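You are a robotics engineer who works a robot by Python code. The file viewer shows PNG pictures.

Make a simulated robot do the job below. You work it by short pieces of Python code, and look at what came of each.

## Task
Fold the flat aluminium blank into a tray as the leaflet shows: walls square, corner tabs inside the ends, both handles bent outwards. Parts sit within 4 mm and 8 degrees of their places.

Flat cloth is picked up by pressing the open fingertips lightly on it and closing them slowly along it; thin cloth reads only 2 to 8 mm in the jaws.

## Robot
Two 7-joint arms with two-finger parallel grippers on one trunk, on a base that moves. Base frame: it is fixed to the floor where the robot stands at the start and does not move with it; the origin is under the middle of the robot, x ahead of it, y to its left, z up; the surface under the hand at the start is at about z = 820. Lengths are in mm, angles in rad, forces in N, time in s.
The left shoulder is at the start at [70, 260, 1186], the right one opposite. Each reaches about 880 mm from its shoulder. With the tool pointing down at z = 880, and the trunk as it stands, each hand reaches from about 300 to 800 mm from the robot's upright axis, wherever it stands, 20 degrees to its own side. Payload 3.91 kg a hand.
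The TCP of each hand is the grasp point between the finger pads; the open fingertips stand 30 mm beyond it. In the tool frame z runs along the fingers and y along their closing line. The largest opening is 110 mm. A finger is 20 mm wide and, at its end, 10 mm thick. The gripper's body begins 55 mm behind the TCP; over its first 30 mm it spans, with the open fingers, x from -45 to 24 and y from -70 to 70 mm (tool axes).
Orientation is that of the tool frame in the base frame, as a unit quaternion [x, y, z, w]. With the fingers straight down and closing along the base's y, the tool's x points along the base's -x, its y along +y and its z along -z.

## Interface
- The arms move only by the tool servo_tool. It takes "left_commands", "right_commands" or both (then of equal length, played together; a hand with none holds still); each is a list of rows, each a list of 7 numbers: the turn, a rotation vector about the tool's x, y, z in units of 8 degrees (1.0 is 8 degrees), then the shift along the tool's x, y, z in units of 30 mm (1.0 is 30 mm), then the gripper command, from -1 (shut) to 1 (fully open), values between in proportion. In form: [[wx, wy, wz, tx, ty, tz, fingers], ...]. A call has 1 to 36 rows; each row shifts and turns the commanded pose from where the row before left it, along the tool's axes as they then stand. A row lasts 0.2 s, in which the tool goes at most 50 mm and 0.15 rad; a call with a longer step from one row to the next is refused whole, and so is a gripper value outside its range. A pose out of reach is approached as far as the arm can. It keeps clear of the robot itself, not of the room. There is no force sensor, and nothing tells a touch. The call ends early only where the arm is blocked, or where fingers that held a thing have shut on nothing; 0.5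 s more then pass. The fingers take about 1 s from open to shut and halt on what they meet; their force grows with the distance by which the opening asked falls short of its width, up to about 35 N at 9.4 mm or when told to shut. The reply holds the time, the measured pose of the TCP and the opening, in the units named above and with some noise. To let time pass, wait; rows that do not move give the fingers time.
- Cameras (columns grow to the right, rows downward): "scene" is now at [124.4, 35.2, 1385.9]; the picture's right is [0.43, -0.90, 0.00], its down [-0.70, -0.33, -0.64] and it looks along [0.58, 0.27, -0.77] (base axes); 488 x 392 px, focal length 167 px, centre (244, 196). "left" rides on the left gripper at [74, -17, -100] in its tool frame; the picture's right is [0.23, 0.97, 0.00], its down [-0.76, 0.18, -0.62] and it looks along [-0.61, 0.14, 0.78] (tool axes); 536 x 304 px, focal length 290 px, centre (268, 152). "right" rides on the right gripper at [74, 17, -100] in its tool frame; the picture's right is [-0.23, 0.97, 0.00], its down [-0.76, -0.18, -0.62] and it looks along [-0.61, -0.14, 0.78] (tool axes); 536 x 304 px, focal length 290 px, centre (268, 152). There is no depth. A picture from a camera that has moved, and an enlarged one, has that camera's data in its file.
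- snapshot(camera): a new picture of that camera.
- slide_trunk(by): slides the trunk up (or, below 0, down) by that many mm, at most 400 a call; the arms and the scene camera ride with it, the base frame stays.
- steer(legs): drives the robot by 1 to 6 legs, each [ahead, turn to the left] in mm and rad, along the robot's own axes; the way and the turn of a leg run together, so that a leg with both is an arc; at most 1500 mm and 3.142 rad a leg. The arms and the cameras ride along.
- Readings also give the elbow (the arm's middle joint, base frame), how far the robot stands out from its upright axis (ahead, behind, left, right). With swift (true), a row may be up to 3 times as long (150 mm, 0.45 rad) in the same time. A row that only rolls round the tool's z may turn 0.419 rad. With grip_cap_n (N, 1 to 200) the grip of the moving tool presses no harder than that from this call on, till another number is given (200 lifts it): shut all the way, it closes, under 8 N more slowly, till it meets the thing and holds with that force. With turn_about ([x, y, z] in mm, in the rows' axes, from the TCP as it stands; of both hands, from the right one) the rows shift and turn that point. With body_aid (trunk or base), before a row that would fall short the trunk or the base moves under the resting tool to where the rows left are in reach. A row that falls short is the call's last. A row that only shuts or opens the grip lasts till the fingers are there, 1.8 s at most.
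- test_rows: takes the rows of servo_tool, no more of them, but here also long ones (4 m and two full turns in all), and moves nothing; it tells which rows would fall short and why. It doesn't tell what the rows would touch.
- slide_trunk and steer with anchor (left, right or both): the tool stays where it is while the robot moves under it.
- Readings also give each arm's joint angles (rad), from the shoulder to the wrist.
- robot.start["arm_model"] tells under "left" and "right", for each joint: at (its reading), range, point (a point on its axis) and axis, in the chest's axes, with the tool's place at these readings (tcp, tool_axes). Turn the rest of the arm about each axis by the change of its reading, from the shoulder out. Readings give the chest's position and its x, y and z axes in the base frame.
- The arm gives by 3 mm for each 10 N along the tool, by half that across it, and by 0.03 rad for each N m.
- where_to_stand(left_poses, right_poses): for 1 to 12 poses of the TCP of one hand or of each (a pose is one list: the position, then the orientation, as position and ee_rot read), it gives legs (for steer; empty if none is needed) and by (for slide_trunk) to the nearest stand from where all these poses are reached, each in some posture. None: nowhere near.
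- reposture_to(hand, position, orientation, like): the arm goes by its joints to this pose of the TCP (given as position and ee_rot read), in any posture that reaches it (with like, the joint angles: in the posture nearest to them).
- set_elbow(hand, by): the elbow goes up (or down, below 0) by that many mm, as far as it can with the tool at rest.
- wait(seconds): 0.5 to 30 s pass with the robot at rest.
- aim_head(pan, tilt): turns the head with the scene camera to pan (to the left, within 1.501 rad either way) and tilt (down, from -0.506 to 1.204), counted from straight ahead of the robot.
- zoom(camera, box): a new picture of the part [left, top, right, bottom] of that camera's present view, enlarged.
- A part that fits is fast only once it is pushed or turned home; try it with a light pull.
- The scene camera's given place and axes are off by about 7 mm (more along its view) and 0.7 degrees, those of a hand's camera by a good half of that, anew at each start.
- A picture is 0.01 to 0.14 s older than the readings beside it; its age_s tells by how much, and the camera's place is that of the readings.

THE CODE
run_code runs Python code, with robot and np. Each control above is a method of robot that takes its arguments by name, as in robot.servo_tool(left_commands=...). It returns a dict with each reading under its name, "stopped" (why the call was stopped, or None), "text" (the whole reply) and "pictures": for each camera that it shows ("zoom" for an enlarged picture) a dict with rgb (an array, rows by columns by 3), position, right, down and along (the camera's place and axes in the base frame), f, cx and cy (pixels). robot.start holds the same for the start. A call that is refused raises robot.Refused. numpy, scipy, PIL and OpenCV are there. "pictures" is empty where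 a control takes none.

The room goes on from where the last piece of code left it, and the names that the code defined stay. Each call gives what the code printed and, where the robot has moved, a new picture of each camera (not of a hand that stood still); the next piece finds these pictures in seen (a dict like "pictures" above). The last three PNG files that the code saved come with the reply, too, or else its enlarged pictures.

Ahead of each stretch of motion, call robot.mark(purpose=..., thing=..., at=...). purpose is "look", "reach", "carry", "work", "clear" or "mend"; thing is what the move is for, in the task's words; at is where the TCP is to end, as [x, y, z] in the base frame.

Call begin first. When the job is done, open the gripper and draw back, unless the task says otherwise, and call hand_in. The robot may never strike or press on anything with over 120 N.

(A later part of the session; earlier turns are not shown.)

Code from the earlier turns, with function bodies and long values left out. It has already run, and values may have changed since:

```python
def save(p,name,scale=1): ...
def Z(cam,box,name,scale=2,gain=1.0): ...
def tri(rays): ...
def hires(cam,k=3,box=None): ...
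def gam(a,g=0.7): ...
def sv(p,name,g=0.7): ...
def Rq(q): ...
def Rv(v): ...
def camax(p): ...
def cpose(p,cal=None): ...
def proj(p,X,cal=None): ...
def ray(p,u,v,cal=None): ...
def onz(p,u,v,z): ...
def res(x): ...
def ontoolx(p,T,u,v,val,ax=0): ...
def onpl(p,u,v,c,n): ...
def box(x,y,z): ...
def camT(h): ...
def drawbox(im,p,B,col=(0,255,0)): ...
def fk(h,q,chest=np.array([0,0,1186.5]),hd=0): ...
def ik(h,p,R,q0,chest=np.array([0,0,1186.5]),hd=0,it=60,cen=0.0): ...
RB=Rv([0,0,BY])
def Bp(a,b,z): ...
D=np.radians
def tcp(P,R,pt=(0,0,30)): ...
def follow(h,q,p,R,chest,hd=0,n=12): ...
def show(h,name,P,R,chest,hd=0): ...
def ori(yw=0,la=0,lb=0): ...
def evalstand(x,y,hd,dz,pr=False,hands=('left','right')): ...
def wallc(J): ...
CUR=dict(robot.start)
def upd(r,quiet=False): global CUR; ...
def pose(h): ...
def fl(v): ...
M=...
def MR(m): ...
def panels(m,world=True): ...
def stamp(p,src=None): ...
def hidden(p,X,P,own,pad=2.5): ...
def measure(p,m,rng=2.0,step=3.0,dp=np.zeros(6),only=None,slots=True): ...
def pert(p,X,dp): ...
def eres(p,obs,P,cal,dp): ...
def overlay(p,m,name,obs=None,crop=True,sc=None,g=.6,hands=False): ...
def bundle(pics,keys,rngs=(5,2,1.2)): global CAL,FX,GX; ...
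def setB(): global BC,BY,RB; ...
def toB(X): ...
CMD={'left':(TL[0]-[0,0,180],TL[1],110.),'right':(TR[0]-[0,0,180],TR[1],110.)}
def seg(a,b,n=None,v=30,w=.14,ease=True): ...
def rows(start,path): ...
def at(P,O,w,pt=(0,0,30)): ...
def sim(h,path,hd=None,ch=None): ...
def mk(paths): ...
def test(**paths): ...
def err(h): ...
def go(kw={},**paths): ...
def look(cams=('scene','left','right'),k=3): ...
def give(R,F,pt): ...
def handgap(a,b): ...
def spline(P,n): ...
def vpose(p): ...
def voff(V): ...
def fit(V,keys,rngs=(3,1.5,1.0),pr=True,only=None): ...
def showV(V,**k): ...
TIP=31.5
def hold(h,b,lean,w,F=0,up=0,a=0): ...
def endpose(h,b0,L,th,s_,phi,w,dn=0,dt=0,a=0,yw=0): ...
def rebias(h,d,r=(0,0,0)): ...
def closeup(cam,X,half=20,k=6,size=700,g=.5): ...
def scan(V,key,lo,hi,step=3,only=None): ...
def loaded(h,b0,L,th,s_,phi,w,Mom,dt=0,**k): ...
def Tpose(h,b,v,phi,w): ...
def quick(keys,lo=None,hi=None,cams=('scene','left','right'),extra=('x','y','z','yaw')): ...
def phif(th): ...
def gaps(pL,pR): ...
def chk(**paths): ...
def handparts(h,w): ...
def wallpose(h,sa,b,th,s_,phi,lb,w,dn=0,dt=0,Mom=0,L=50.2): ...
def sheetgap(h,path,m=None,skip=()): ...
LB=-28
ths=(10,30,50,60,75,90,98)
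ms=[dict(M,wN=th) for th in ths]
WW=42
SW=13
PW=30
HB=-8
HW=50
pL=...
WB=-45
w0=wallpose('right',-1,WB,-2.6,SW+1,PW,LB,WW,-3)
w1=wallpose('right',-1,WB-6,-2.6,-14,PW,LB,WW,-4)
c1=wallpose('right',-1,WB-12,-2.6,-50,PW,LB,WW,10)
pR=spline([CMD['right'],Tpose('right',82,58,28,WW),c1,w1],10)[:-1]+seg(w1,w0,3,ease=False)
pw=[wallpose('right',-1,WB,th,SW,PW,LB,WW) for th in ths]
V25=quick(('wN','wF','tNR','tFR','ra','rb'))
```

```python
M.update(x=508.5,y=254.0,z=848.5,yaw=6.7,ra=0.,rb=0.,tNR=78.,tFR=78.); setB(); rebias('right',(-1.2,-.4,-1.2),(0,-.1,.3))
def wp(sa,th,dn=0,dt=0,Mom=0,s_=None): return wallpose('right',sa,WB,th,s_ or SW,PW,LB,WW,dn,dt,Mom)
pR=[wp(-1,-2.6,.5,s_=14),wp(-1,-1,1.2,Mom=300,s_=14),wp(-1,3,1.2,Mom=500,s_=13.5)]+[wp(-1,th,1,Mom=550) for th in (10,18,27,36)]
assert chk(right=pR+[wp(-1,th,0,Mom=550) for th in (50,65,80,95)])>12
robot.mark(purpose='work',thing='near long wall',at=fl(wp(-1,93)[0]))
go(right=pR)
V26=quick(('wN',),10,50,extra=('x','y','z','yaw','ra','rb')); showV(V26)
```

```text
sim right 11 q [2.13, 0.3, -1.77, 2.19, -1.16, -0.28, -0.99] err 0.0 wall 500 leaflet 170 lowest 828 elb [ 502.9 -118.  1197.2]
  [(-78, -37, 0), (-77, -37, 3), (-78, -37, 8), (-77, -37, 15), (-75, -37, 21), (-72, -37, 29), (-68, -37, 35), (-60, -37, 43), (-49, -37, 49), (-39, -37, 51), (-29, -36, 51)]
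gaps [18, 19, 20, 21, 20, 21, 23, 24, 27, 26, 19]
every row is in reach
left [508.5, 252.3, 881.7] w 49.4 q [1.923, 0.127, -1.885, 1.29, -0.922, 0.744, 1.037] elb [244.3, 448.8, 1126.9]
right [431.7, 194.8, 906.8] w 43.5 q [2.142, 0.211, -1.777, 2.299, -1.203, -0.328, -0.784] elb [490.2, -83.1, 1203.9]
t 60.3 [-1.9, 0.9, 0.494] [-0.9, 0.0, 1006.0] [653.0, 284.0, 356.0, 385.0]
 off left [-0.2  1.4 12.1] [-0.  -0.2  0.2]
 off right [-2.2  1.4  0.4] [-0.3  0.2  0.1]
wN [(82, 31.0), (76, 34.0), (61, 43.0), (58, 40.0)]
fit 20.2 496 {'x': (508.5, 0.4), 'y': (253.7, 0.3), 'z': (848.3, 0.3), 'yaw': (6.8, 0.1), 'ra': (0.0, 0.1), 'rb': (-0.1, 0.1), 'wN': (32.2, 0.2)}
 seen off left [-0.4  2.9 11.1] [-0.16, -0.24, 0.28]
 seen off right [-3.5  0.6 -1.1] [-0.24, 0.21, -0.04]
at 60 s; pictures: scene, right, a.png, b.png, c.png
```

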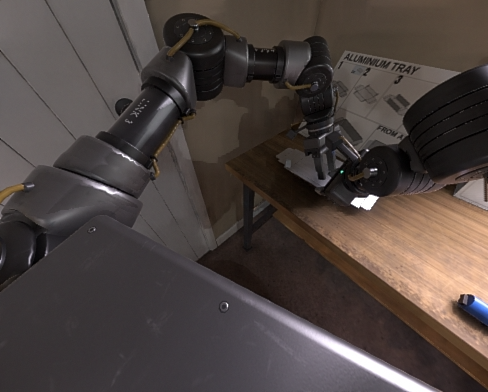

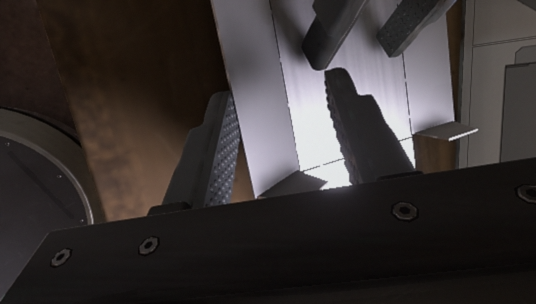

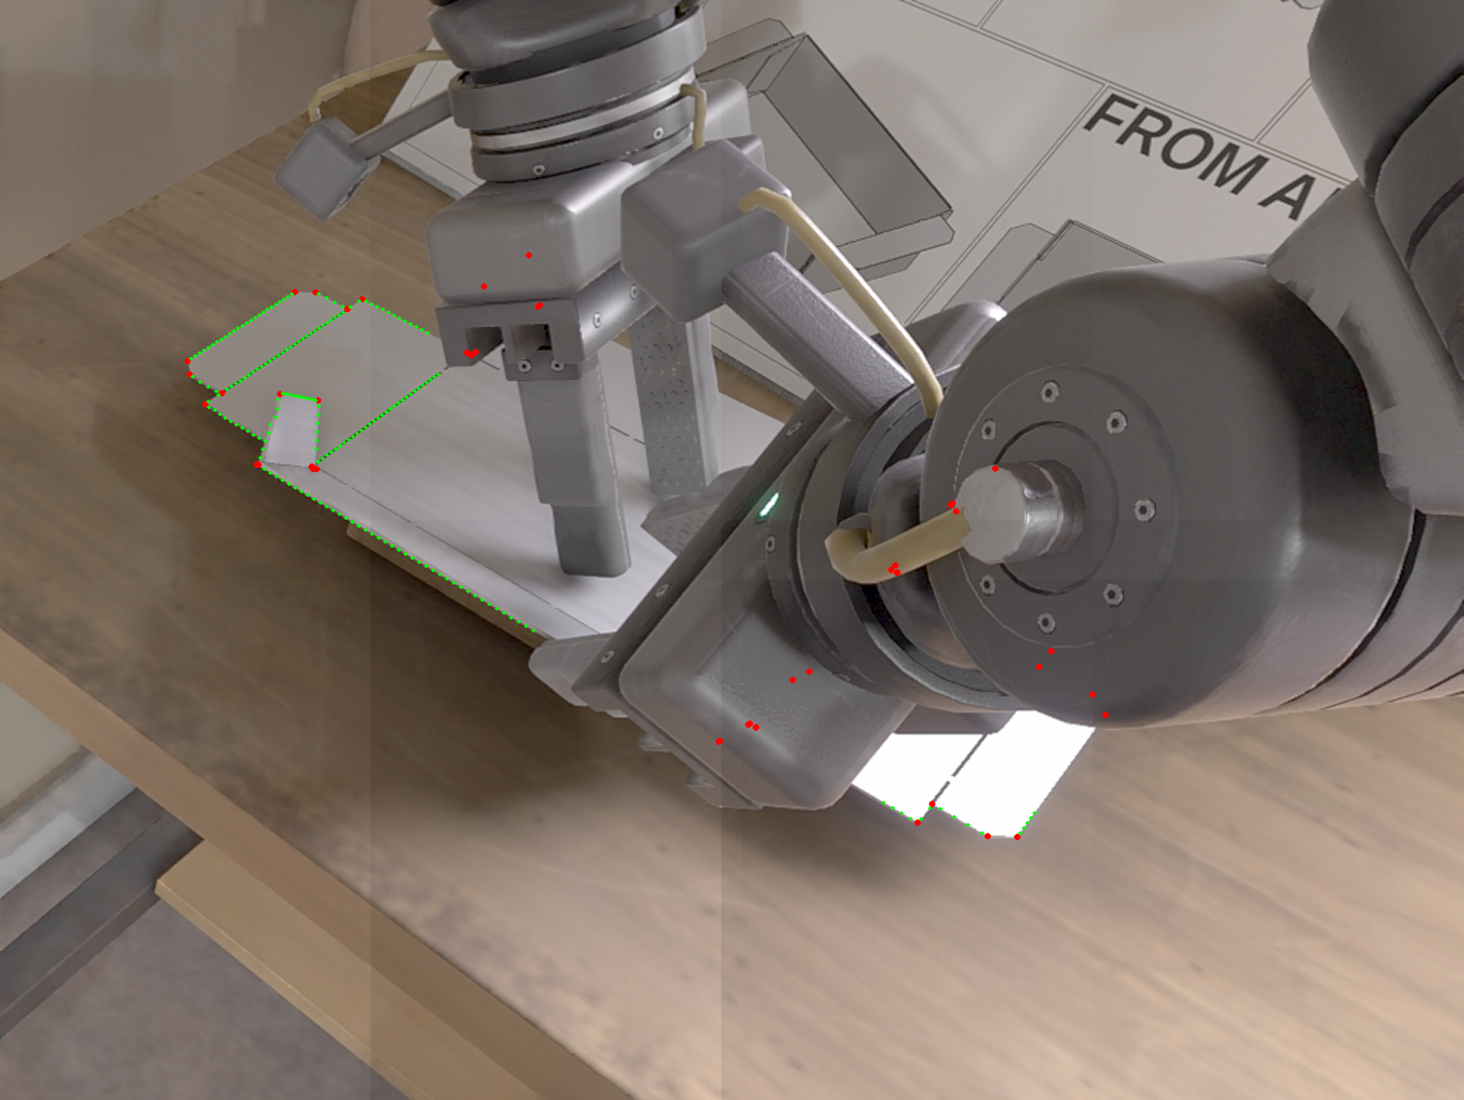

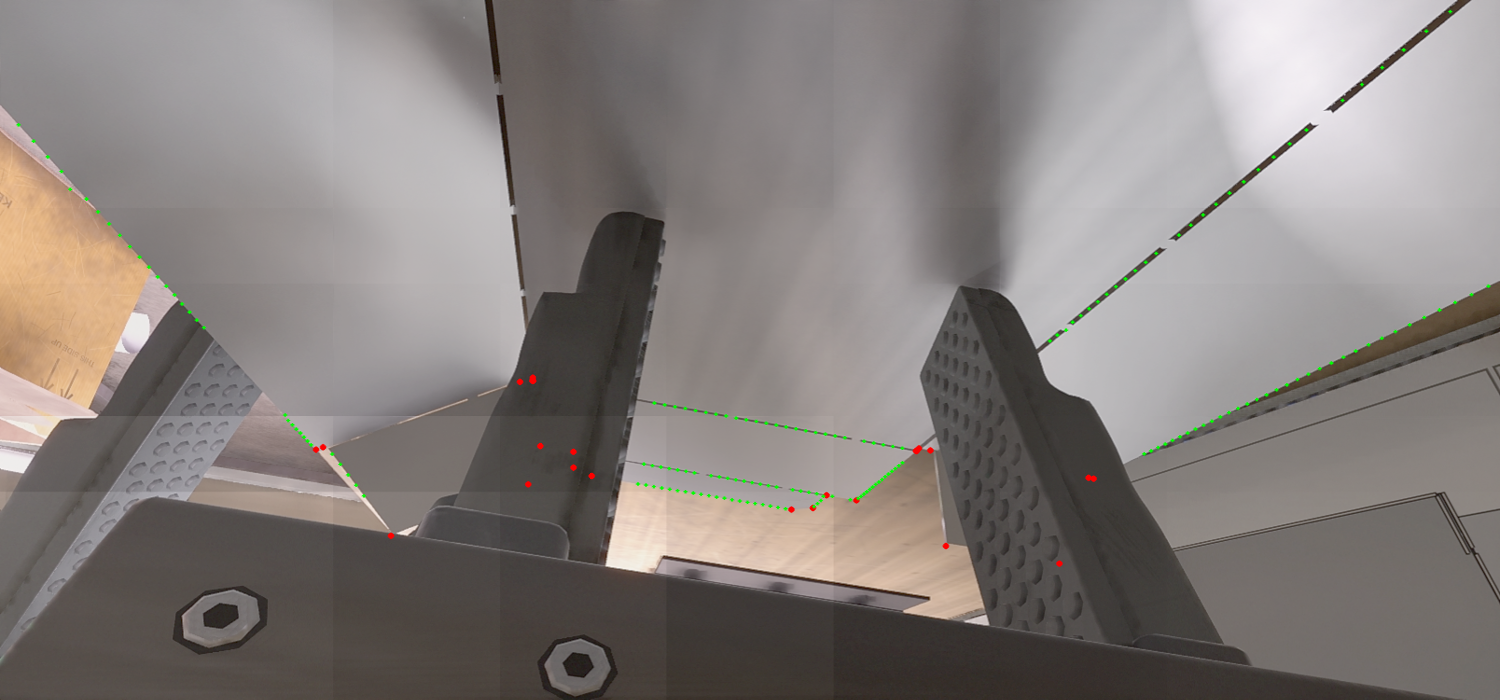

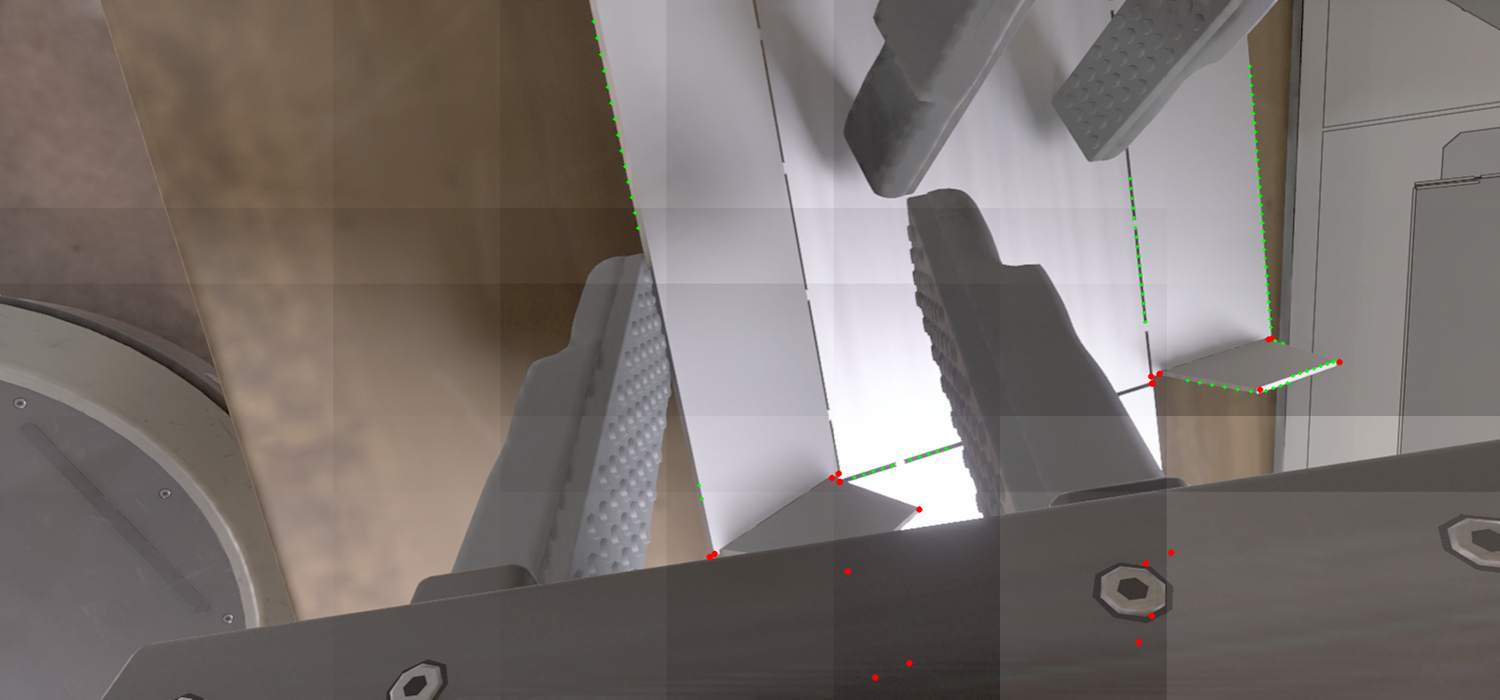

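```python
M.update(ra=0.,rb=0.)
pR=[wp(-1,th,dn,dt,Mom=550) for th,dn,dt in ((46,1,0),(56,.5,.7),(66,0,1.3),(76,0,1.3),(86,0,1.3),(93,0,1.3))]
go(right=pR)
V27=quick(('wN',),70,105); showV(V27)
```

```text
left [508.6, 252.2, 881.7] w 49.4 q [1.923, 0.127, -1.885, 1.29, -0.922, 0.744, 1.038] elb [244.3, 448.8, 1126.9]
right [469.5, 200.2, 924.3] w 43.3 q [2.124, 0.304, -1.759, 2.189, -1.171, -0.274, -0.983] elb [509.1, -117.0, 1195.7]
t 61.9 [-1.9, 0.9, 0.494] [-0.9, 0.0, 1006.0] [653.0, 284.0, 356.0, 413.0]
 off left [-0.1  1.3 12.1] [-0.1 -0.3  0.3]
 off right [-2.8  1.6  1.6] [0.  0.4 0. ]
wN [(99, 94.0), (48, 76.0), (37, 91.0), (35, 73.0)]
fit 22.7 520 {'x': (508.2, 0.3), 'y': (253.7, 0.3), 'z': (848.5, 0.3), 'yaw': (6.8, 0.1), 'wN': (93.9, 0.2)}
 seen off left [-0.5  2.4 11.1] [-0.17, -0.24, 0.33]
 seen off right [-2.8  0.4  0.8] [-0.13, 0.43, 0.04]
at 62 s; pictures: scene, right, a.png, b.png, c.png
```

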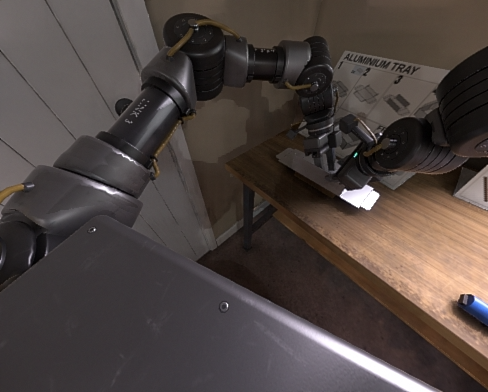

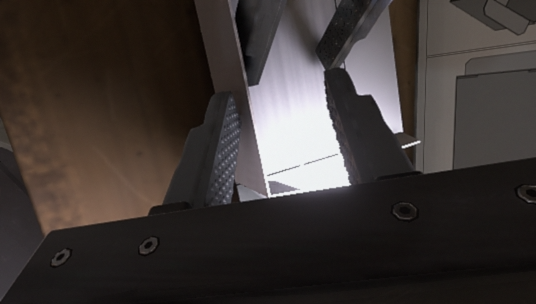

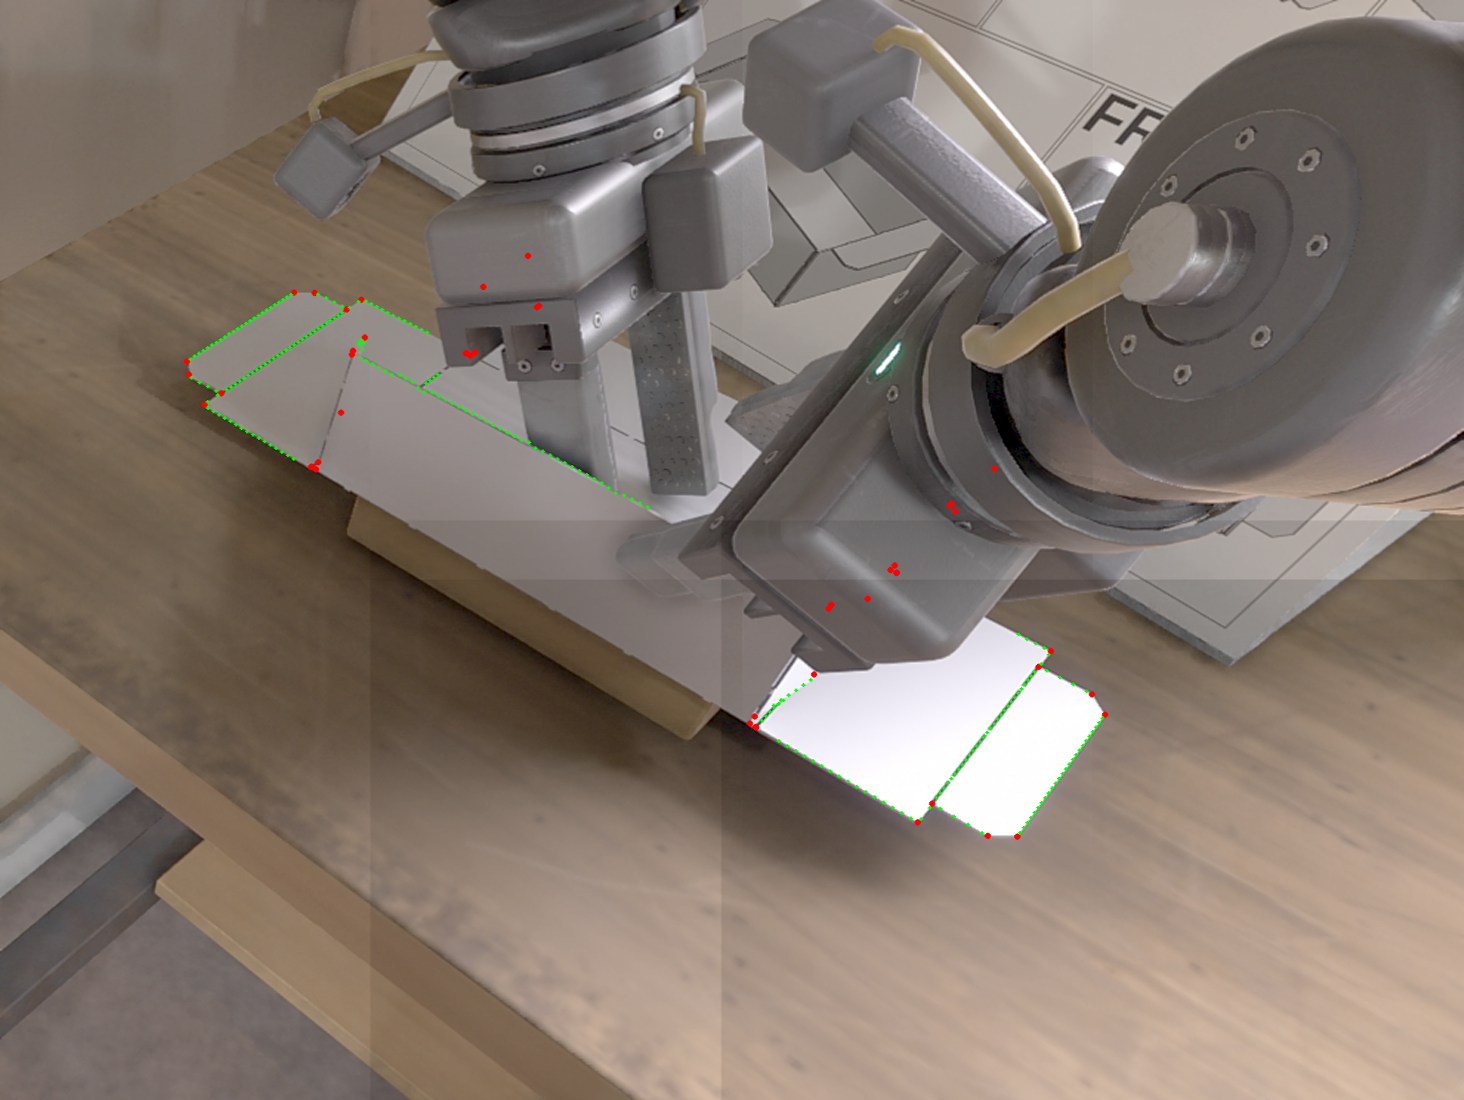

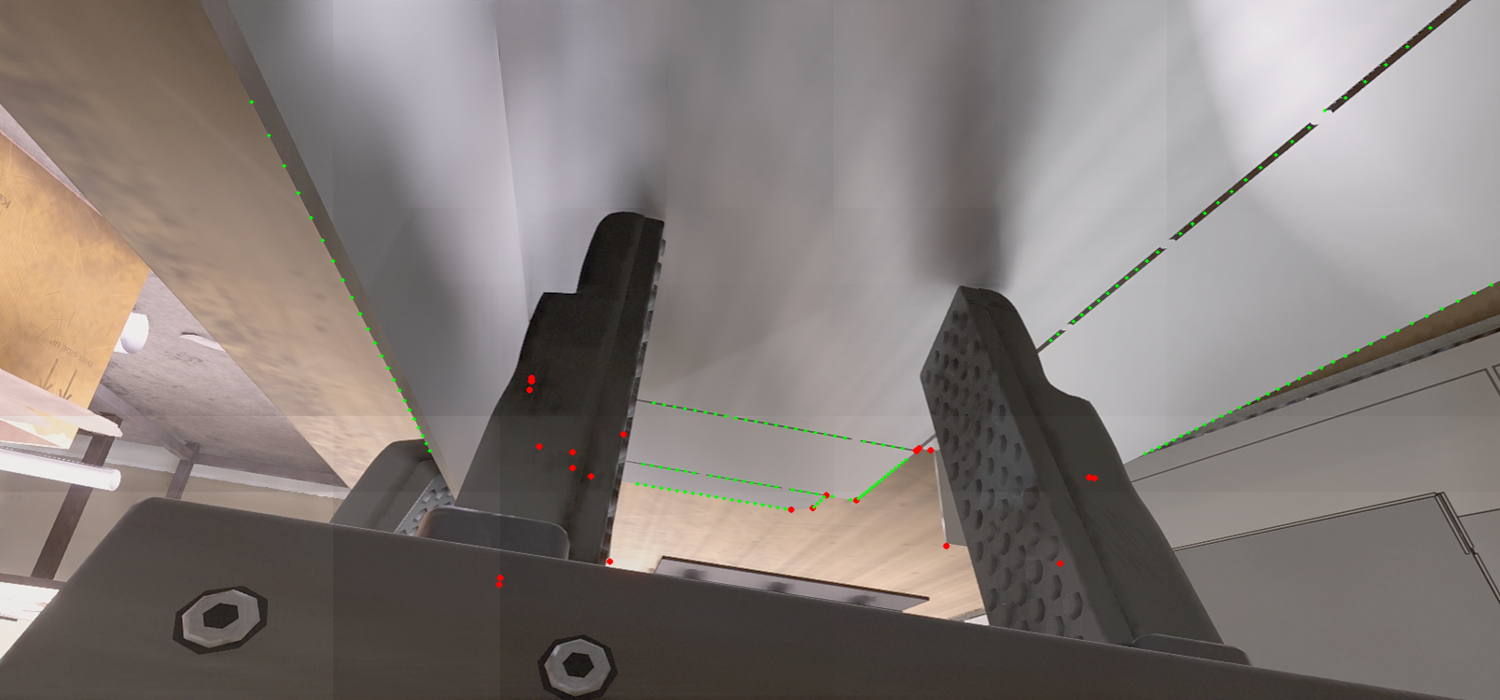

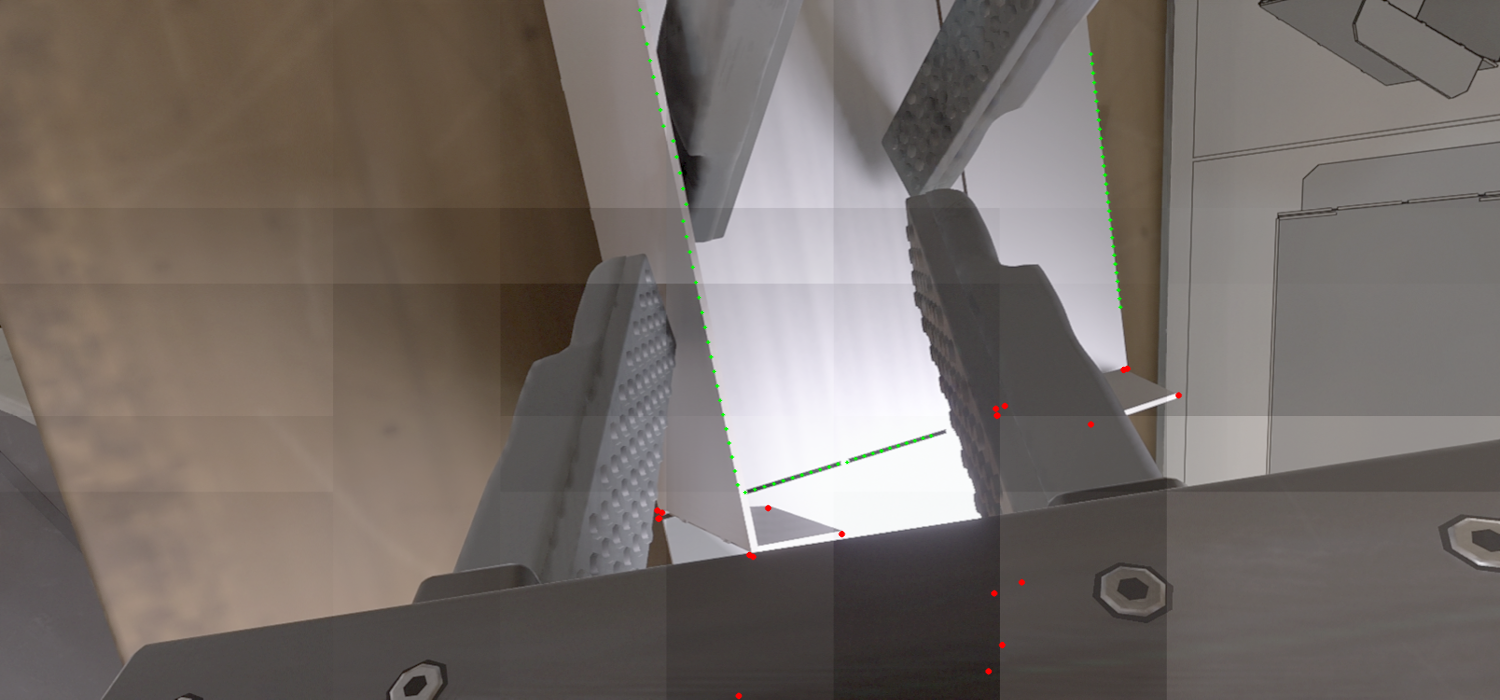

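```python
pR=[wp(-1,90,0,0,Mom=100),wp(-1,82,0,0,s_=11)]
robot.mark(purpose='clear',thing='near long wall',at=fl(pR[-1][0]))
go(right=pR)
V28=quick(('wN',),70,100); showV(V28)
t_,R_=vpose(V28[2]); print(toB(t_+R_@[-10,-CUR['right_gripper_width']/2,TIP]))
```

```text
left [508.6, 252.2, 881.7] w 49.4 q [1.925, 0.127, -1.883, 1.29, -0.923, 0.745, 1.038] elb [243.4, 448.6, 1126.6]
right [458.8, 197.7, 925.2] w 43.2 q [2.149, 0.281, -1.77, 2.217, -1.171, -0.274, -0.93] elb [498.2, -113.8, 1203.8]
t 62.6 [-1.9, 0.9, 0.494] [-2.5, 0.2, 1004.7] [653.0, 284.0, 356.0, 407.0]
 off left [-0.1  1.3 12.1] [-0.3 -0.2  0.3]
 off right [-1.7  0.8 -0.1] [-0.1  0.1 -0.1]
wN [(106, 79.0), (105, 82.0), (47, 73.0), (39, 76.0)]
fit 23.1 555 {'x': (508.4, 0.3), 'y': (253.7, 0.3), 'z': (848.2, 0.3), 'yaw': (6.9, 0.1), 'wN': (80.1, 0.2)}
 seen off left [-0.6  3.  11.1] [-0.2, -0.17, 0.37]
 seen off right [-1.   1.  -1.5] [-0.08, 0.01, -0.18]
[-57.7 -44.   36.3]
at 63 s; pictures: scene, right, a.png, b.png, c.png
```

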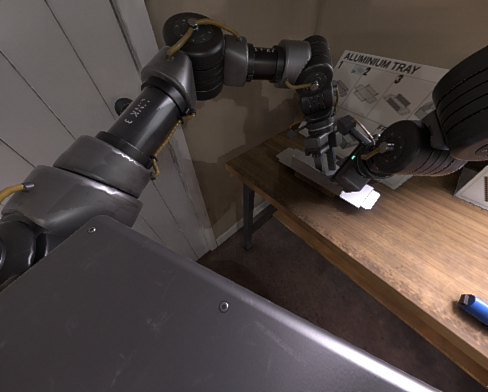

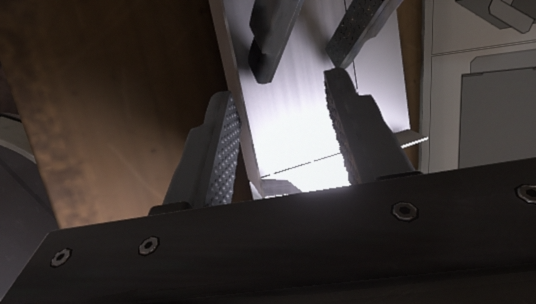

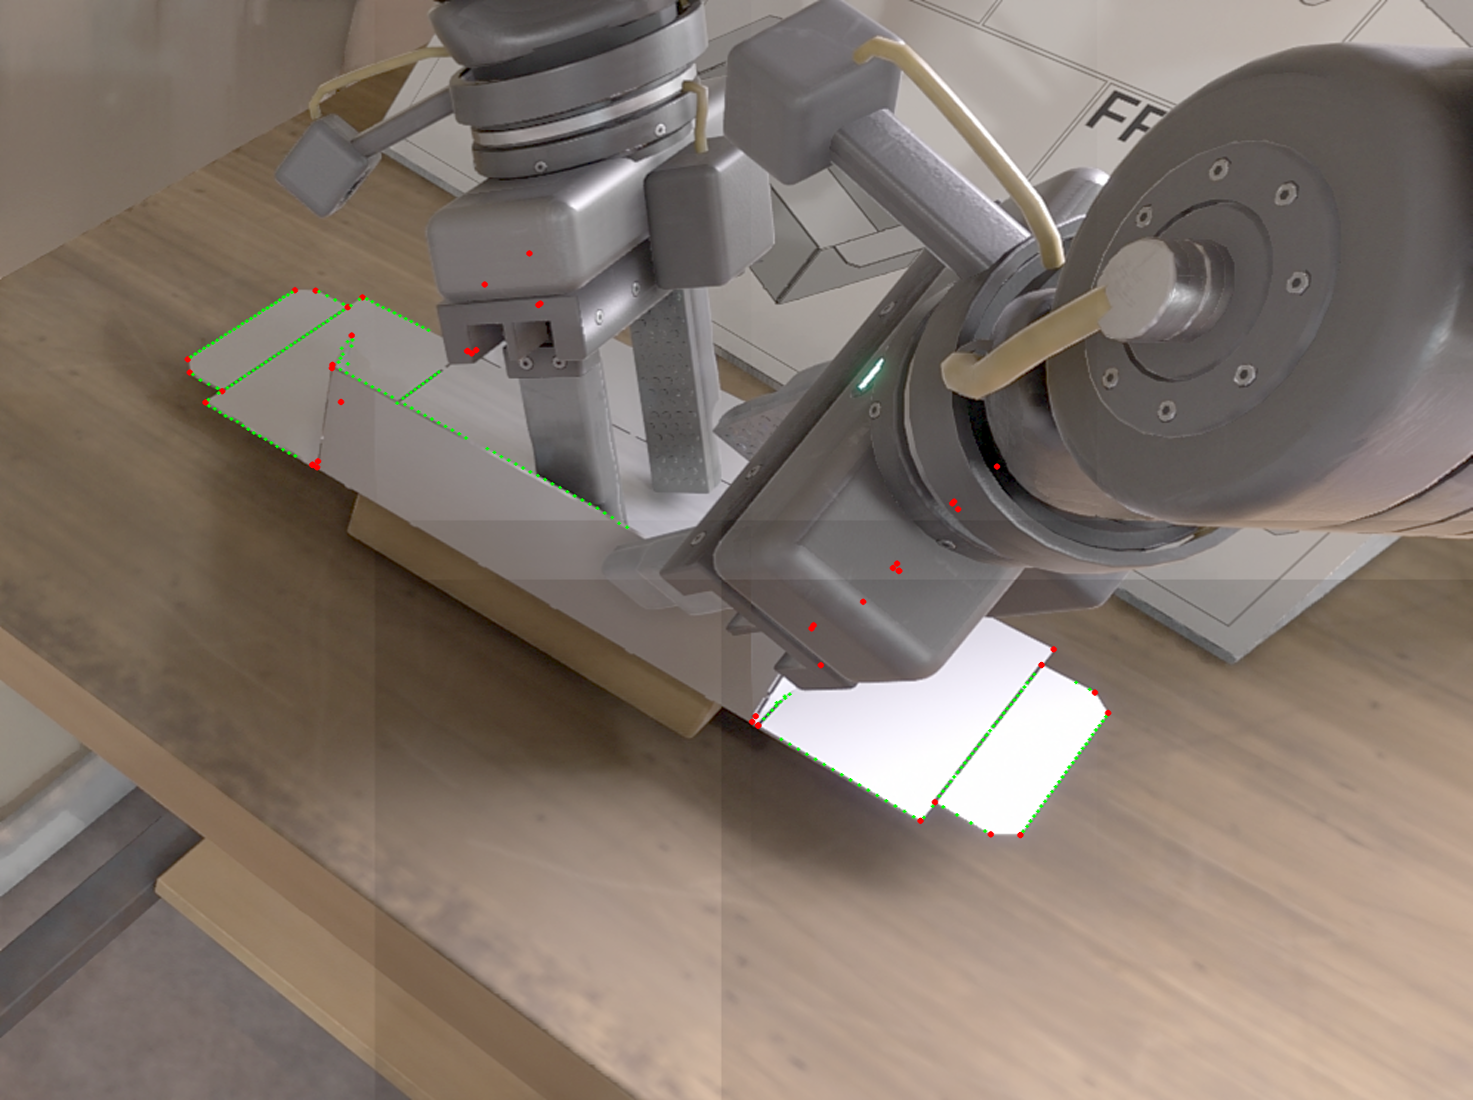

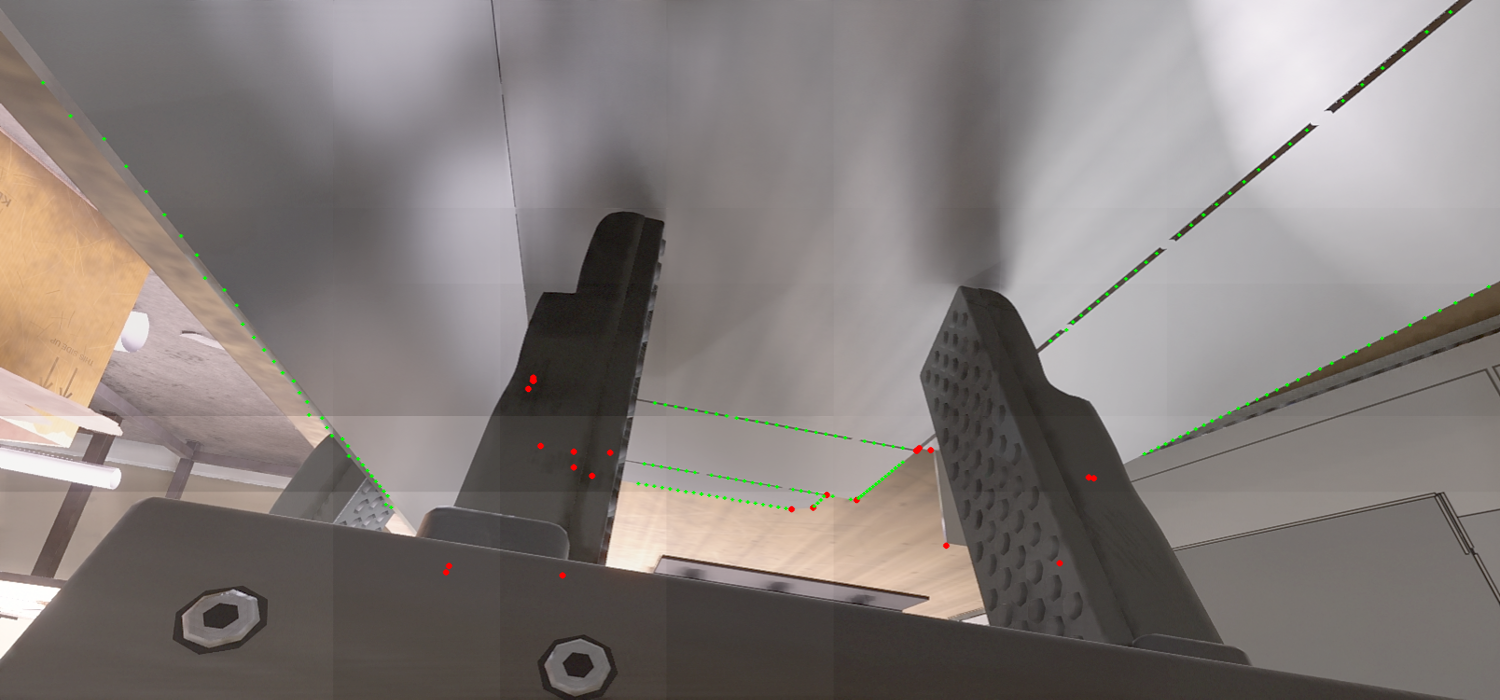

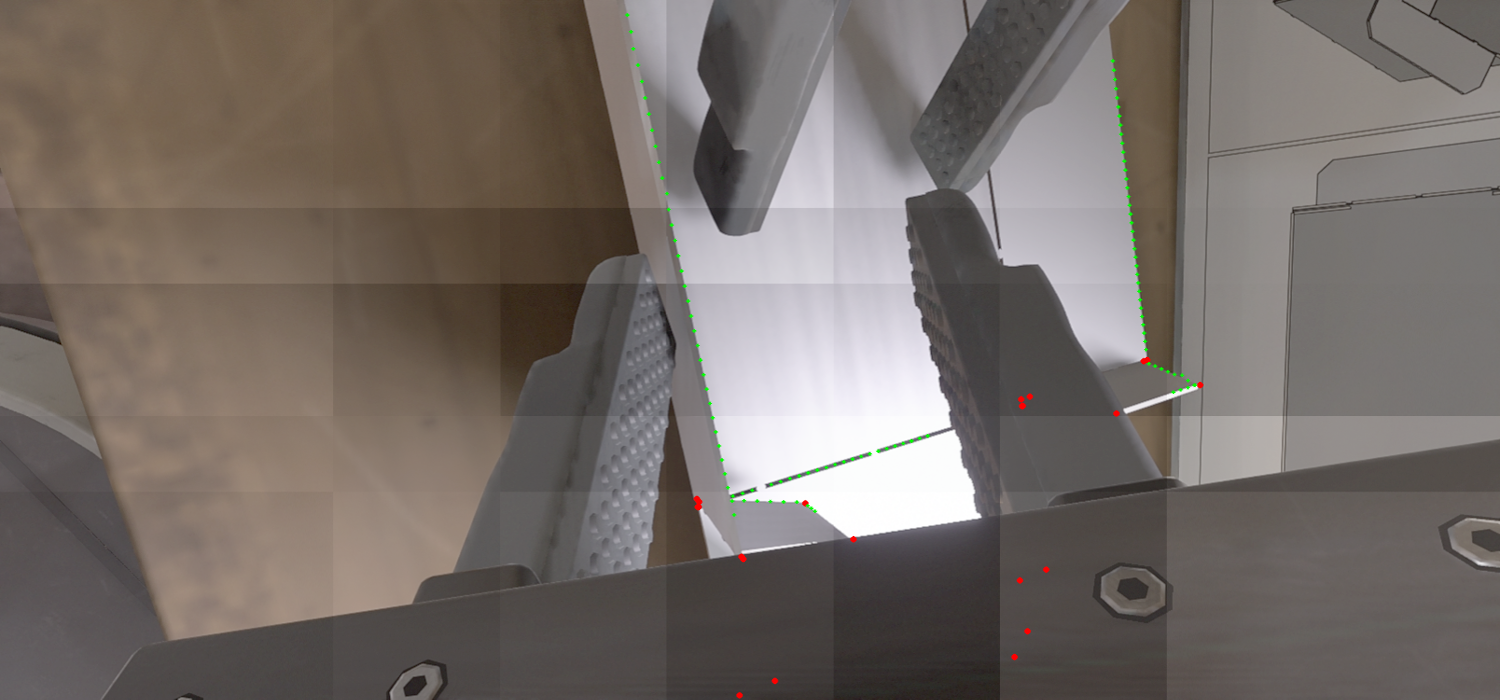

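```python
pR=[wp(-1,72,0,0,s_=12),wp(-1,62,0,0,s_=12)]
go(right=pR)
V29=quick(('wN',),40,90); showV(V29)
t_,R_=vpose(V29[2]); print(toB(t_+R_@[-10,-CUR['right_gripper_width']/2,TIP]))
```

```text
left [508.6, 252.2, 881.7] w 49.4 q [1.925, 0.127, -1.883, 1.292, -0.923, 0.744, 1.04] elb [243.4, 448.6, 1126.6]
right [448.3, 196.9, 918.8] w 43.1 q [2.155, 0.253, -1.77, 2.253, -1.187, -0.293, -0.864] elb [492.0, -99.2, 1207.2]
t 63.4 [-1.9, 0.9, 0.494] [-2.4, 0.1, 1004.8] [653.0, 284.0, 356.0, 398.0]
 off left [-0.1  1.3 12.1] [-0.3 -0.2  0.3]
 off right [ 0.2  1.3 -1.1] [-0.  -0.2 -0.2]
wN [(87, 61.0), (85, 40.0), (80, 43.0), (76, 70.0)]
fit 32.2 527 {'x': (508.5, 0.3), 'y': (253.7, 0.3), 'z': (848.5, 0.3), 'yaw': (6.8, 0.1), 'wN': (60.4, 0.2)}
 seen off left [-0.7  3.2 11.5] [-0.17, -0.14, 0.37]
 seen off right [ 0.3  0.5 -1. ] [-0.02, -0.1, -0.27]
[-68.7 -44.5  31.5]
at 63 s; pictures: scene, right, a.png, b.png, c.png
```

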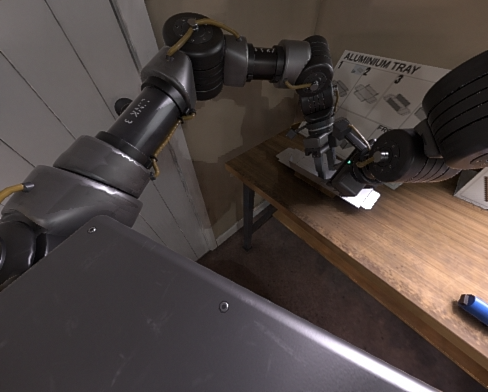

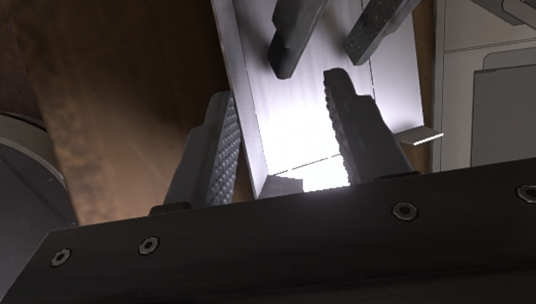

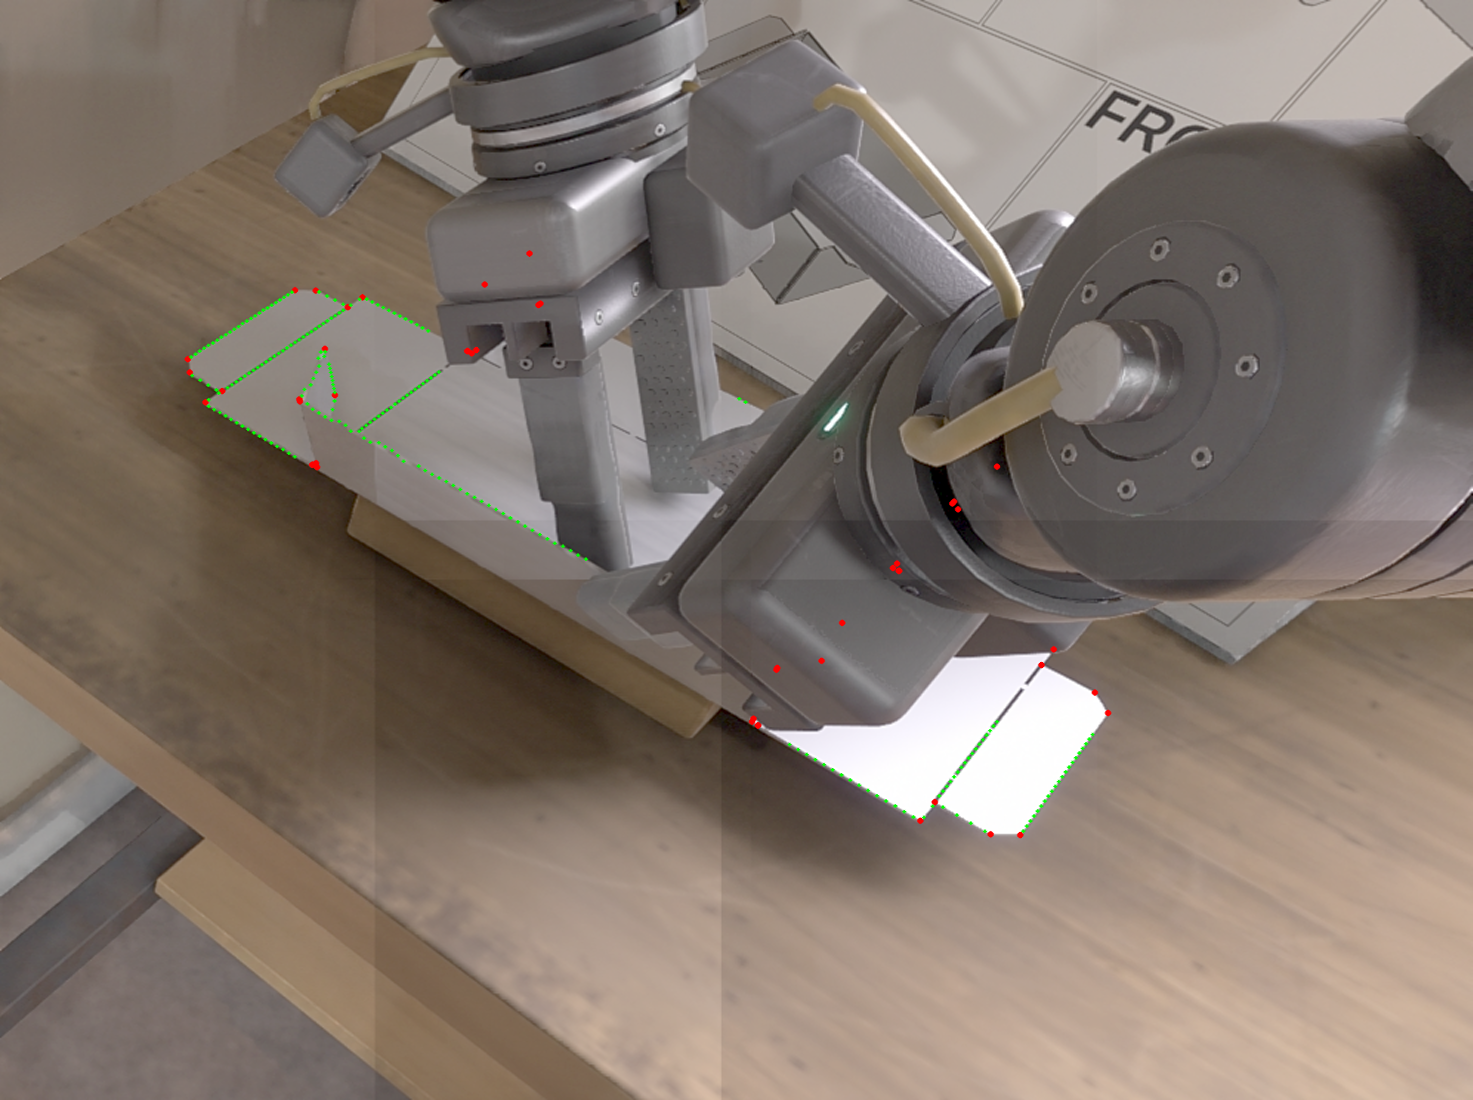

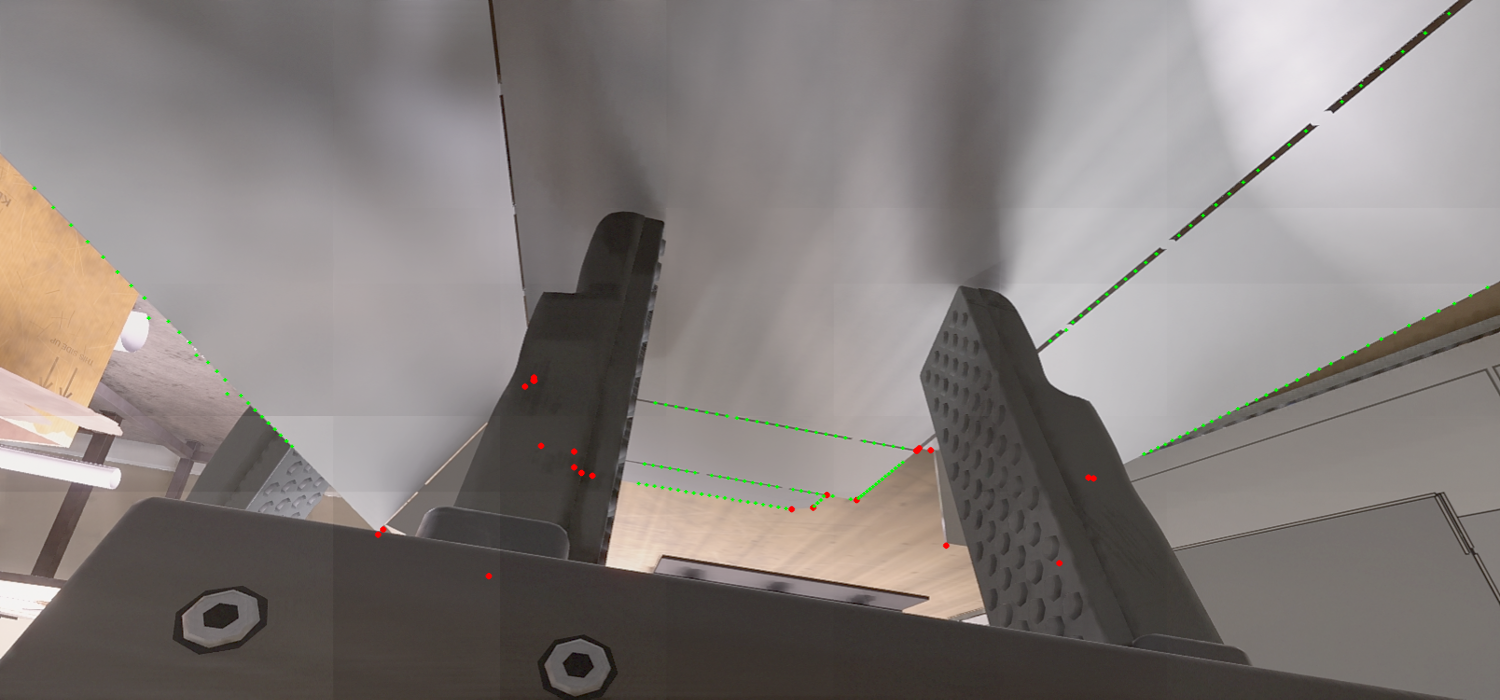

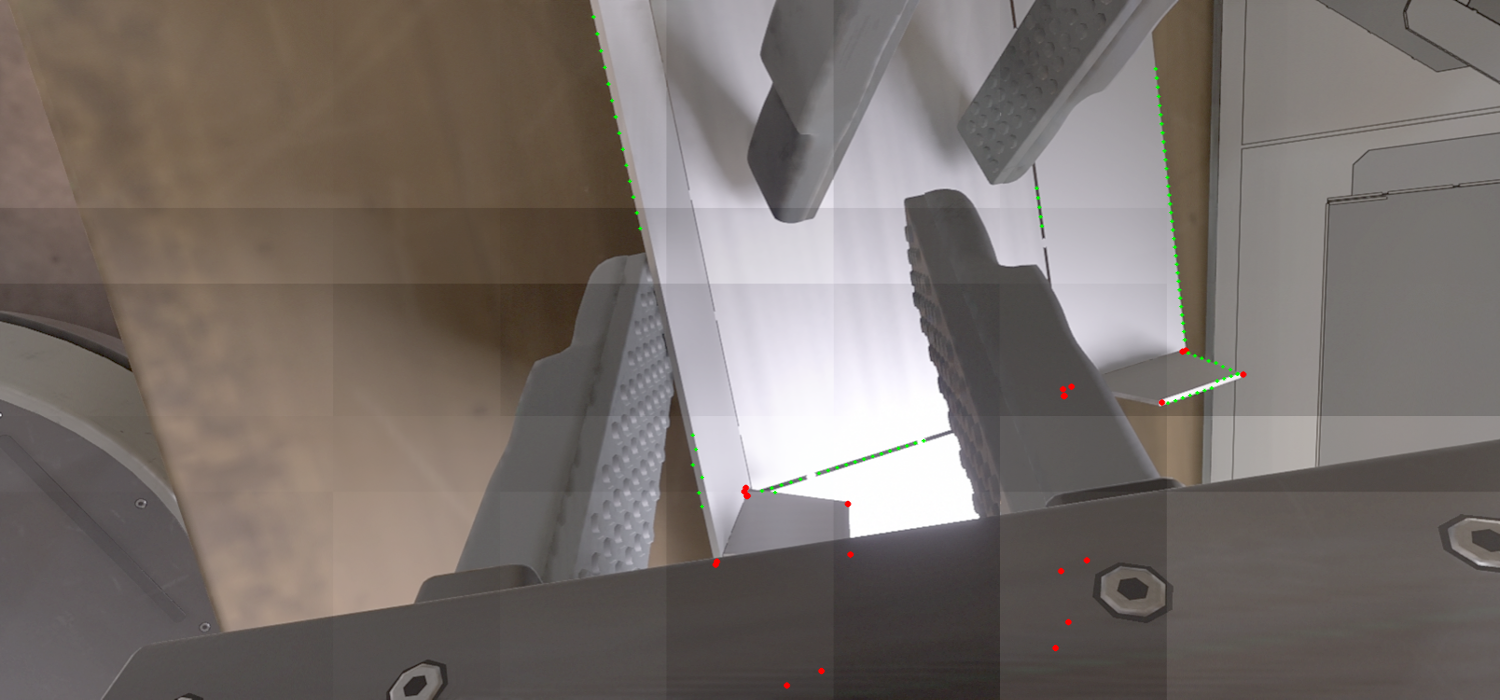

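```python
pR=[wp(-1,52,0,0,s_=12),wp(-1,42,0,0,s_=12)]
go(right=pR)
V30=quick(('wN',),36,66)
pR=[wp(-1,th,0,dt,Mom=Mo) for th,dt,Mo in ((54,0,50),(66,.5,200),(78,1,350),(86,1.2,450),(89,1.2,450))]
robot.mark(purpose='work',thing='near long wall',at=fl(wp(-1,93)[0]))
go(right=pR)
V31=quick(('wN',),84,96)
upd(robot.wait(seconds=4),True); print(CUR['t'],err('right'))
V32=quick(('wN',)); overlay(V30[1],dict(M,wN=50),'a.png',V30[1]['obs'],crop=False)
```

```text
left [508.6, 252.1, 881.7] w 49.4 q [1.925, 0.127, -1.883, 1.292, -0.923, 0.744, 1.04] elb [243.4, 448.6, 1126.6]
right [435.1, 195.3, 909.6] w 42.8 q [2.15, 0.218, -1.777, 2.293, -1.201, -0.326, -0.792] elb [490.3, -90.0, 1207.6]
t 64.2 [-1.9, 0.9, 0.494] [-2.3, 0.1, 1004.9] [653.0, 284.0, 356.0, 387.0]
 off left [-0.1  1.2 12.1] [-0.3 -0.2  0.3]
 off right [0.1 1.2 0.4] [-0.  -0.3 -0.2]
wN [(116, 45.0), (92, 42.0), (75, 66.0), (69, 48.0)]
fit 33.7 517 {'x': (508.7, 0.3), 'y': (253.7, 0.3), 'z': (848.3, 0.3), 'yaw': (6.9, 0.1), 'wN': (43.1, 0.2)}
 seen off left [-0.4  3.1 11.2] [-0.18, -0.14, 0.37]
 seen off right [-0.3  0.2 -0.4] [-0.02, -0.26, -0.23]
left [508.6, 252.0, 881.7] w 49.4 q [1.925, 0.126, -1.885, 1.29, -0.923, 0.745, 1.038] elb [243.4, 448.6, 1126.6]
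right [467.0, 198.9, 924.0] w 43.2 q [2.129, 0.298, -1.763, 2.194, -1.171, -0.272, -0.97] elb [504.3, -116.2, 1197.3]
t 65.8 [-1.9, 0.9, 0.494] [-2.8, -0.3, 1004.9] [653.0, 284.0, 355.0, 412.0]
 off left [-0.1  1.1 12.1] [-0.2 -0.2  0.3]
 off right [-2.1  0.7  0.8] [-0.2  0.3  0. ]
wN [(100, 90.0), (71, 93.0), (29, 96.0), (16, 87.0)]
fit 21.2 522 {'x': (508.0, 0.3), 'y': (253.5, 0.3), 'z': (848.6, 0.3), 'yaw': (6.9, 0.1), 'wN': (90.6, 0.2)}
 seen off left [-0.7  1.8 11.2] [-0.11, -0.19, 0.36]
 seen off right [-1.7 -0.3 -0.4] [-0.09, 0.36, 0.01]
69.8 (array([-1.7,  0.8,  0.7]), array([-0.2,  0.3,  0. ]))
fit 22.7 521 {'x': (508.0, 0.3), 'y': (253.3, 0.3), 'z': (848.6, 0.3), 'yaw': (6.9, 0.1), 'wN': (91.1, 0.2)}
 seen off left [-0.6  1.7 11.2] [-0.12, -0.19, 0.4]
 seen off right [-1.4 -0.3 -0.5] [-0.09, 0.33, -0.01]
at 70 s; pictures: scene, right, a.png
```

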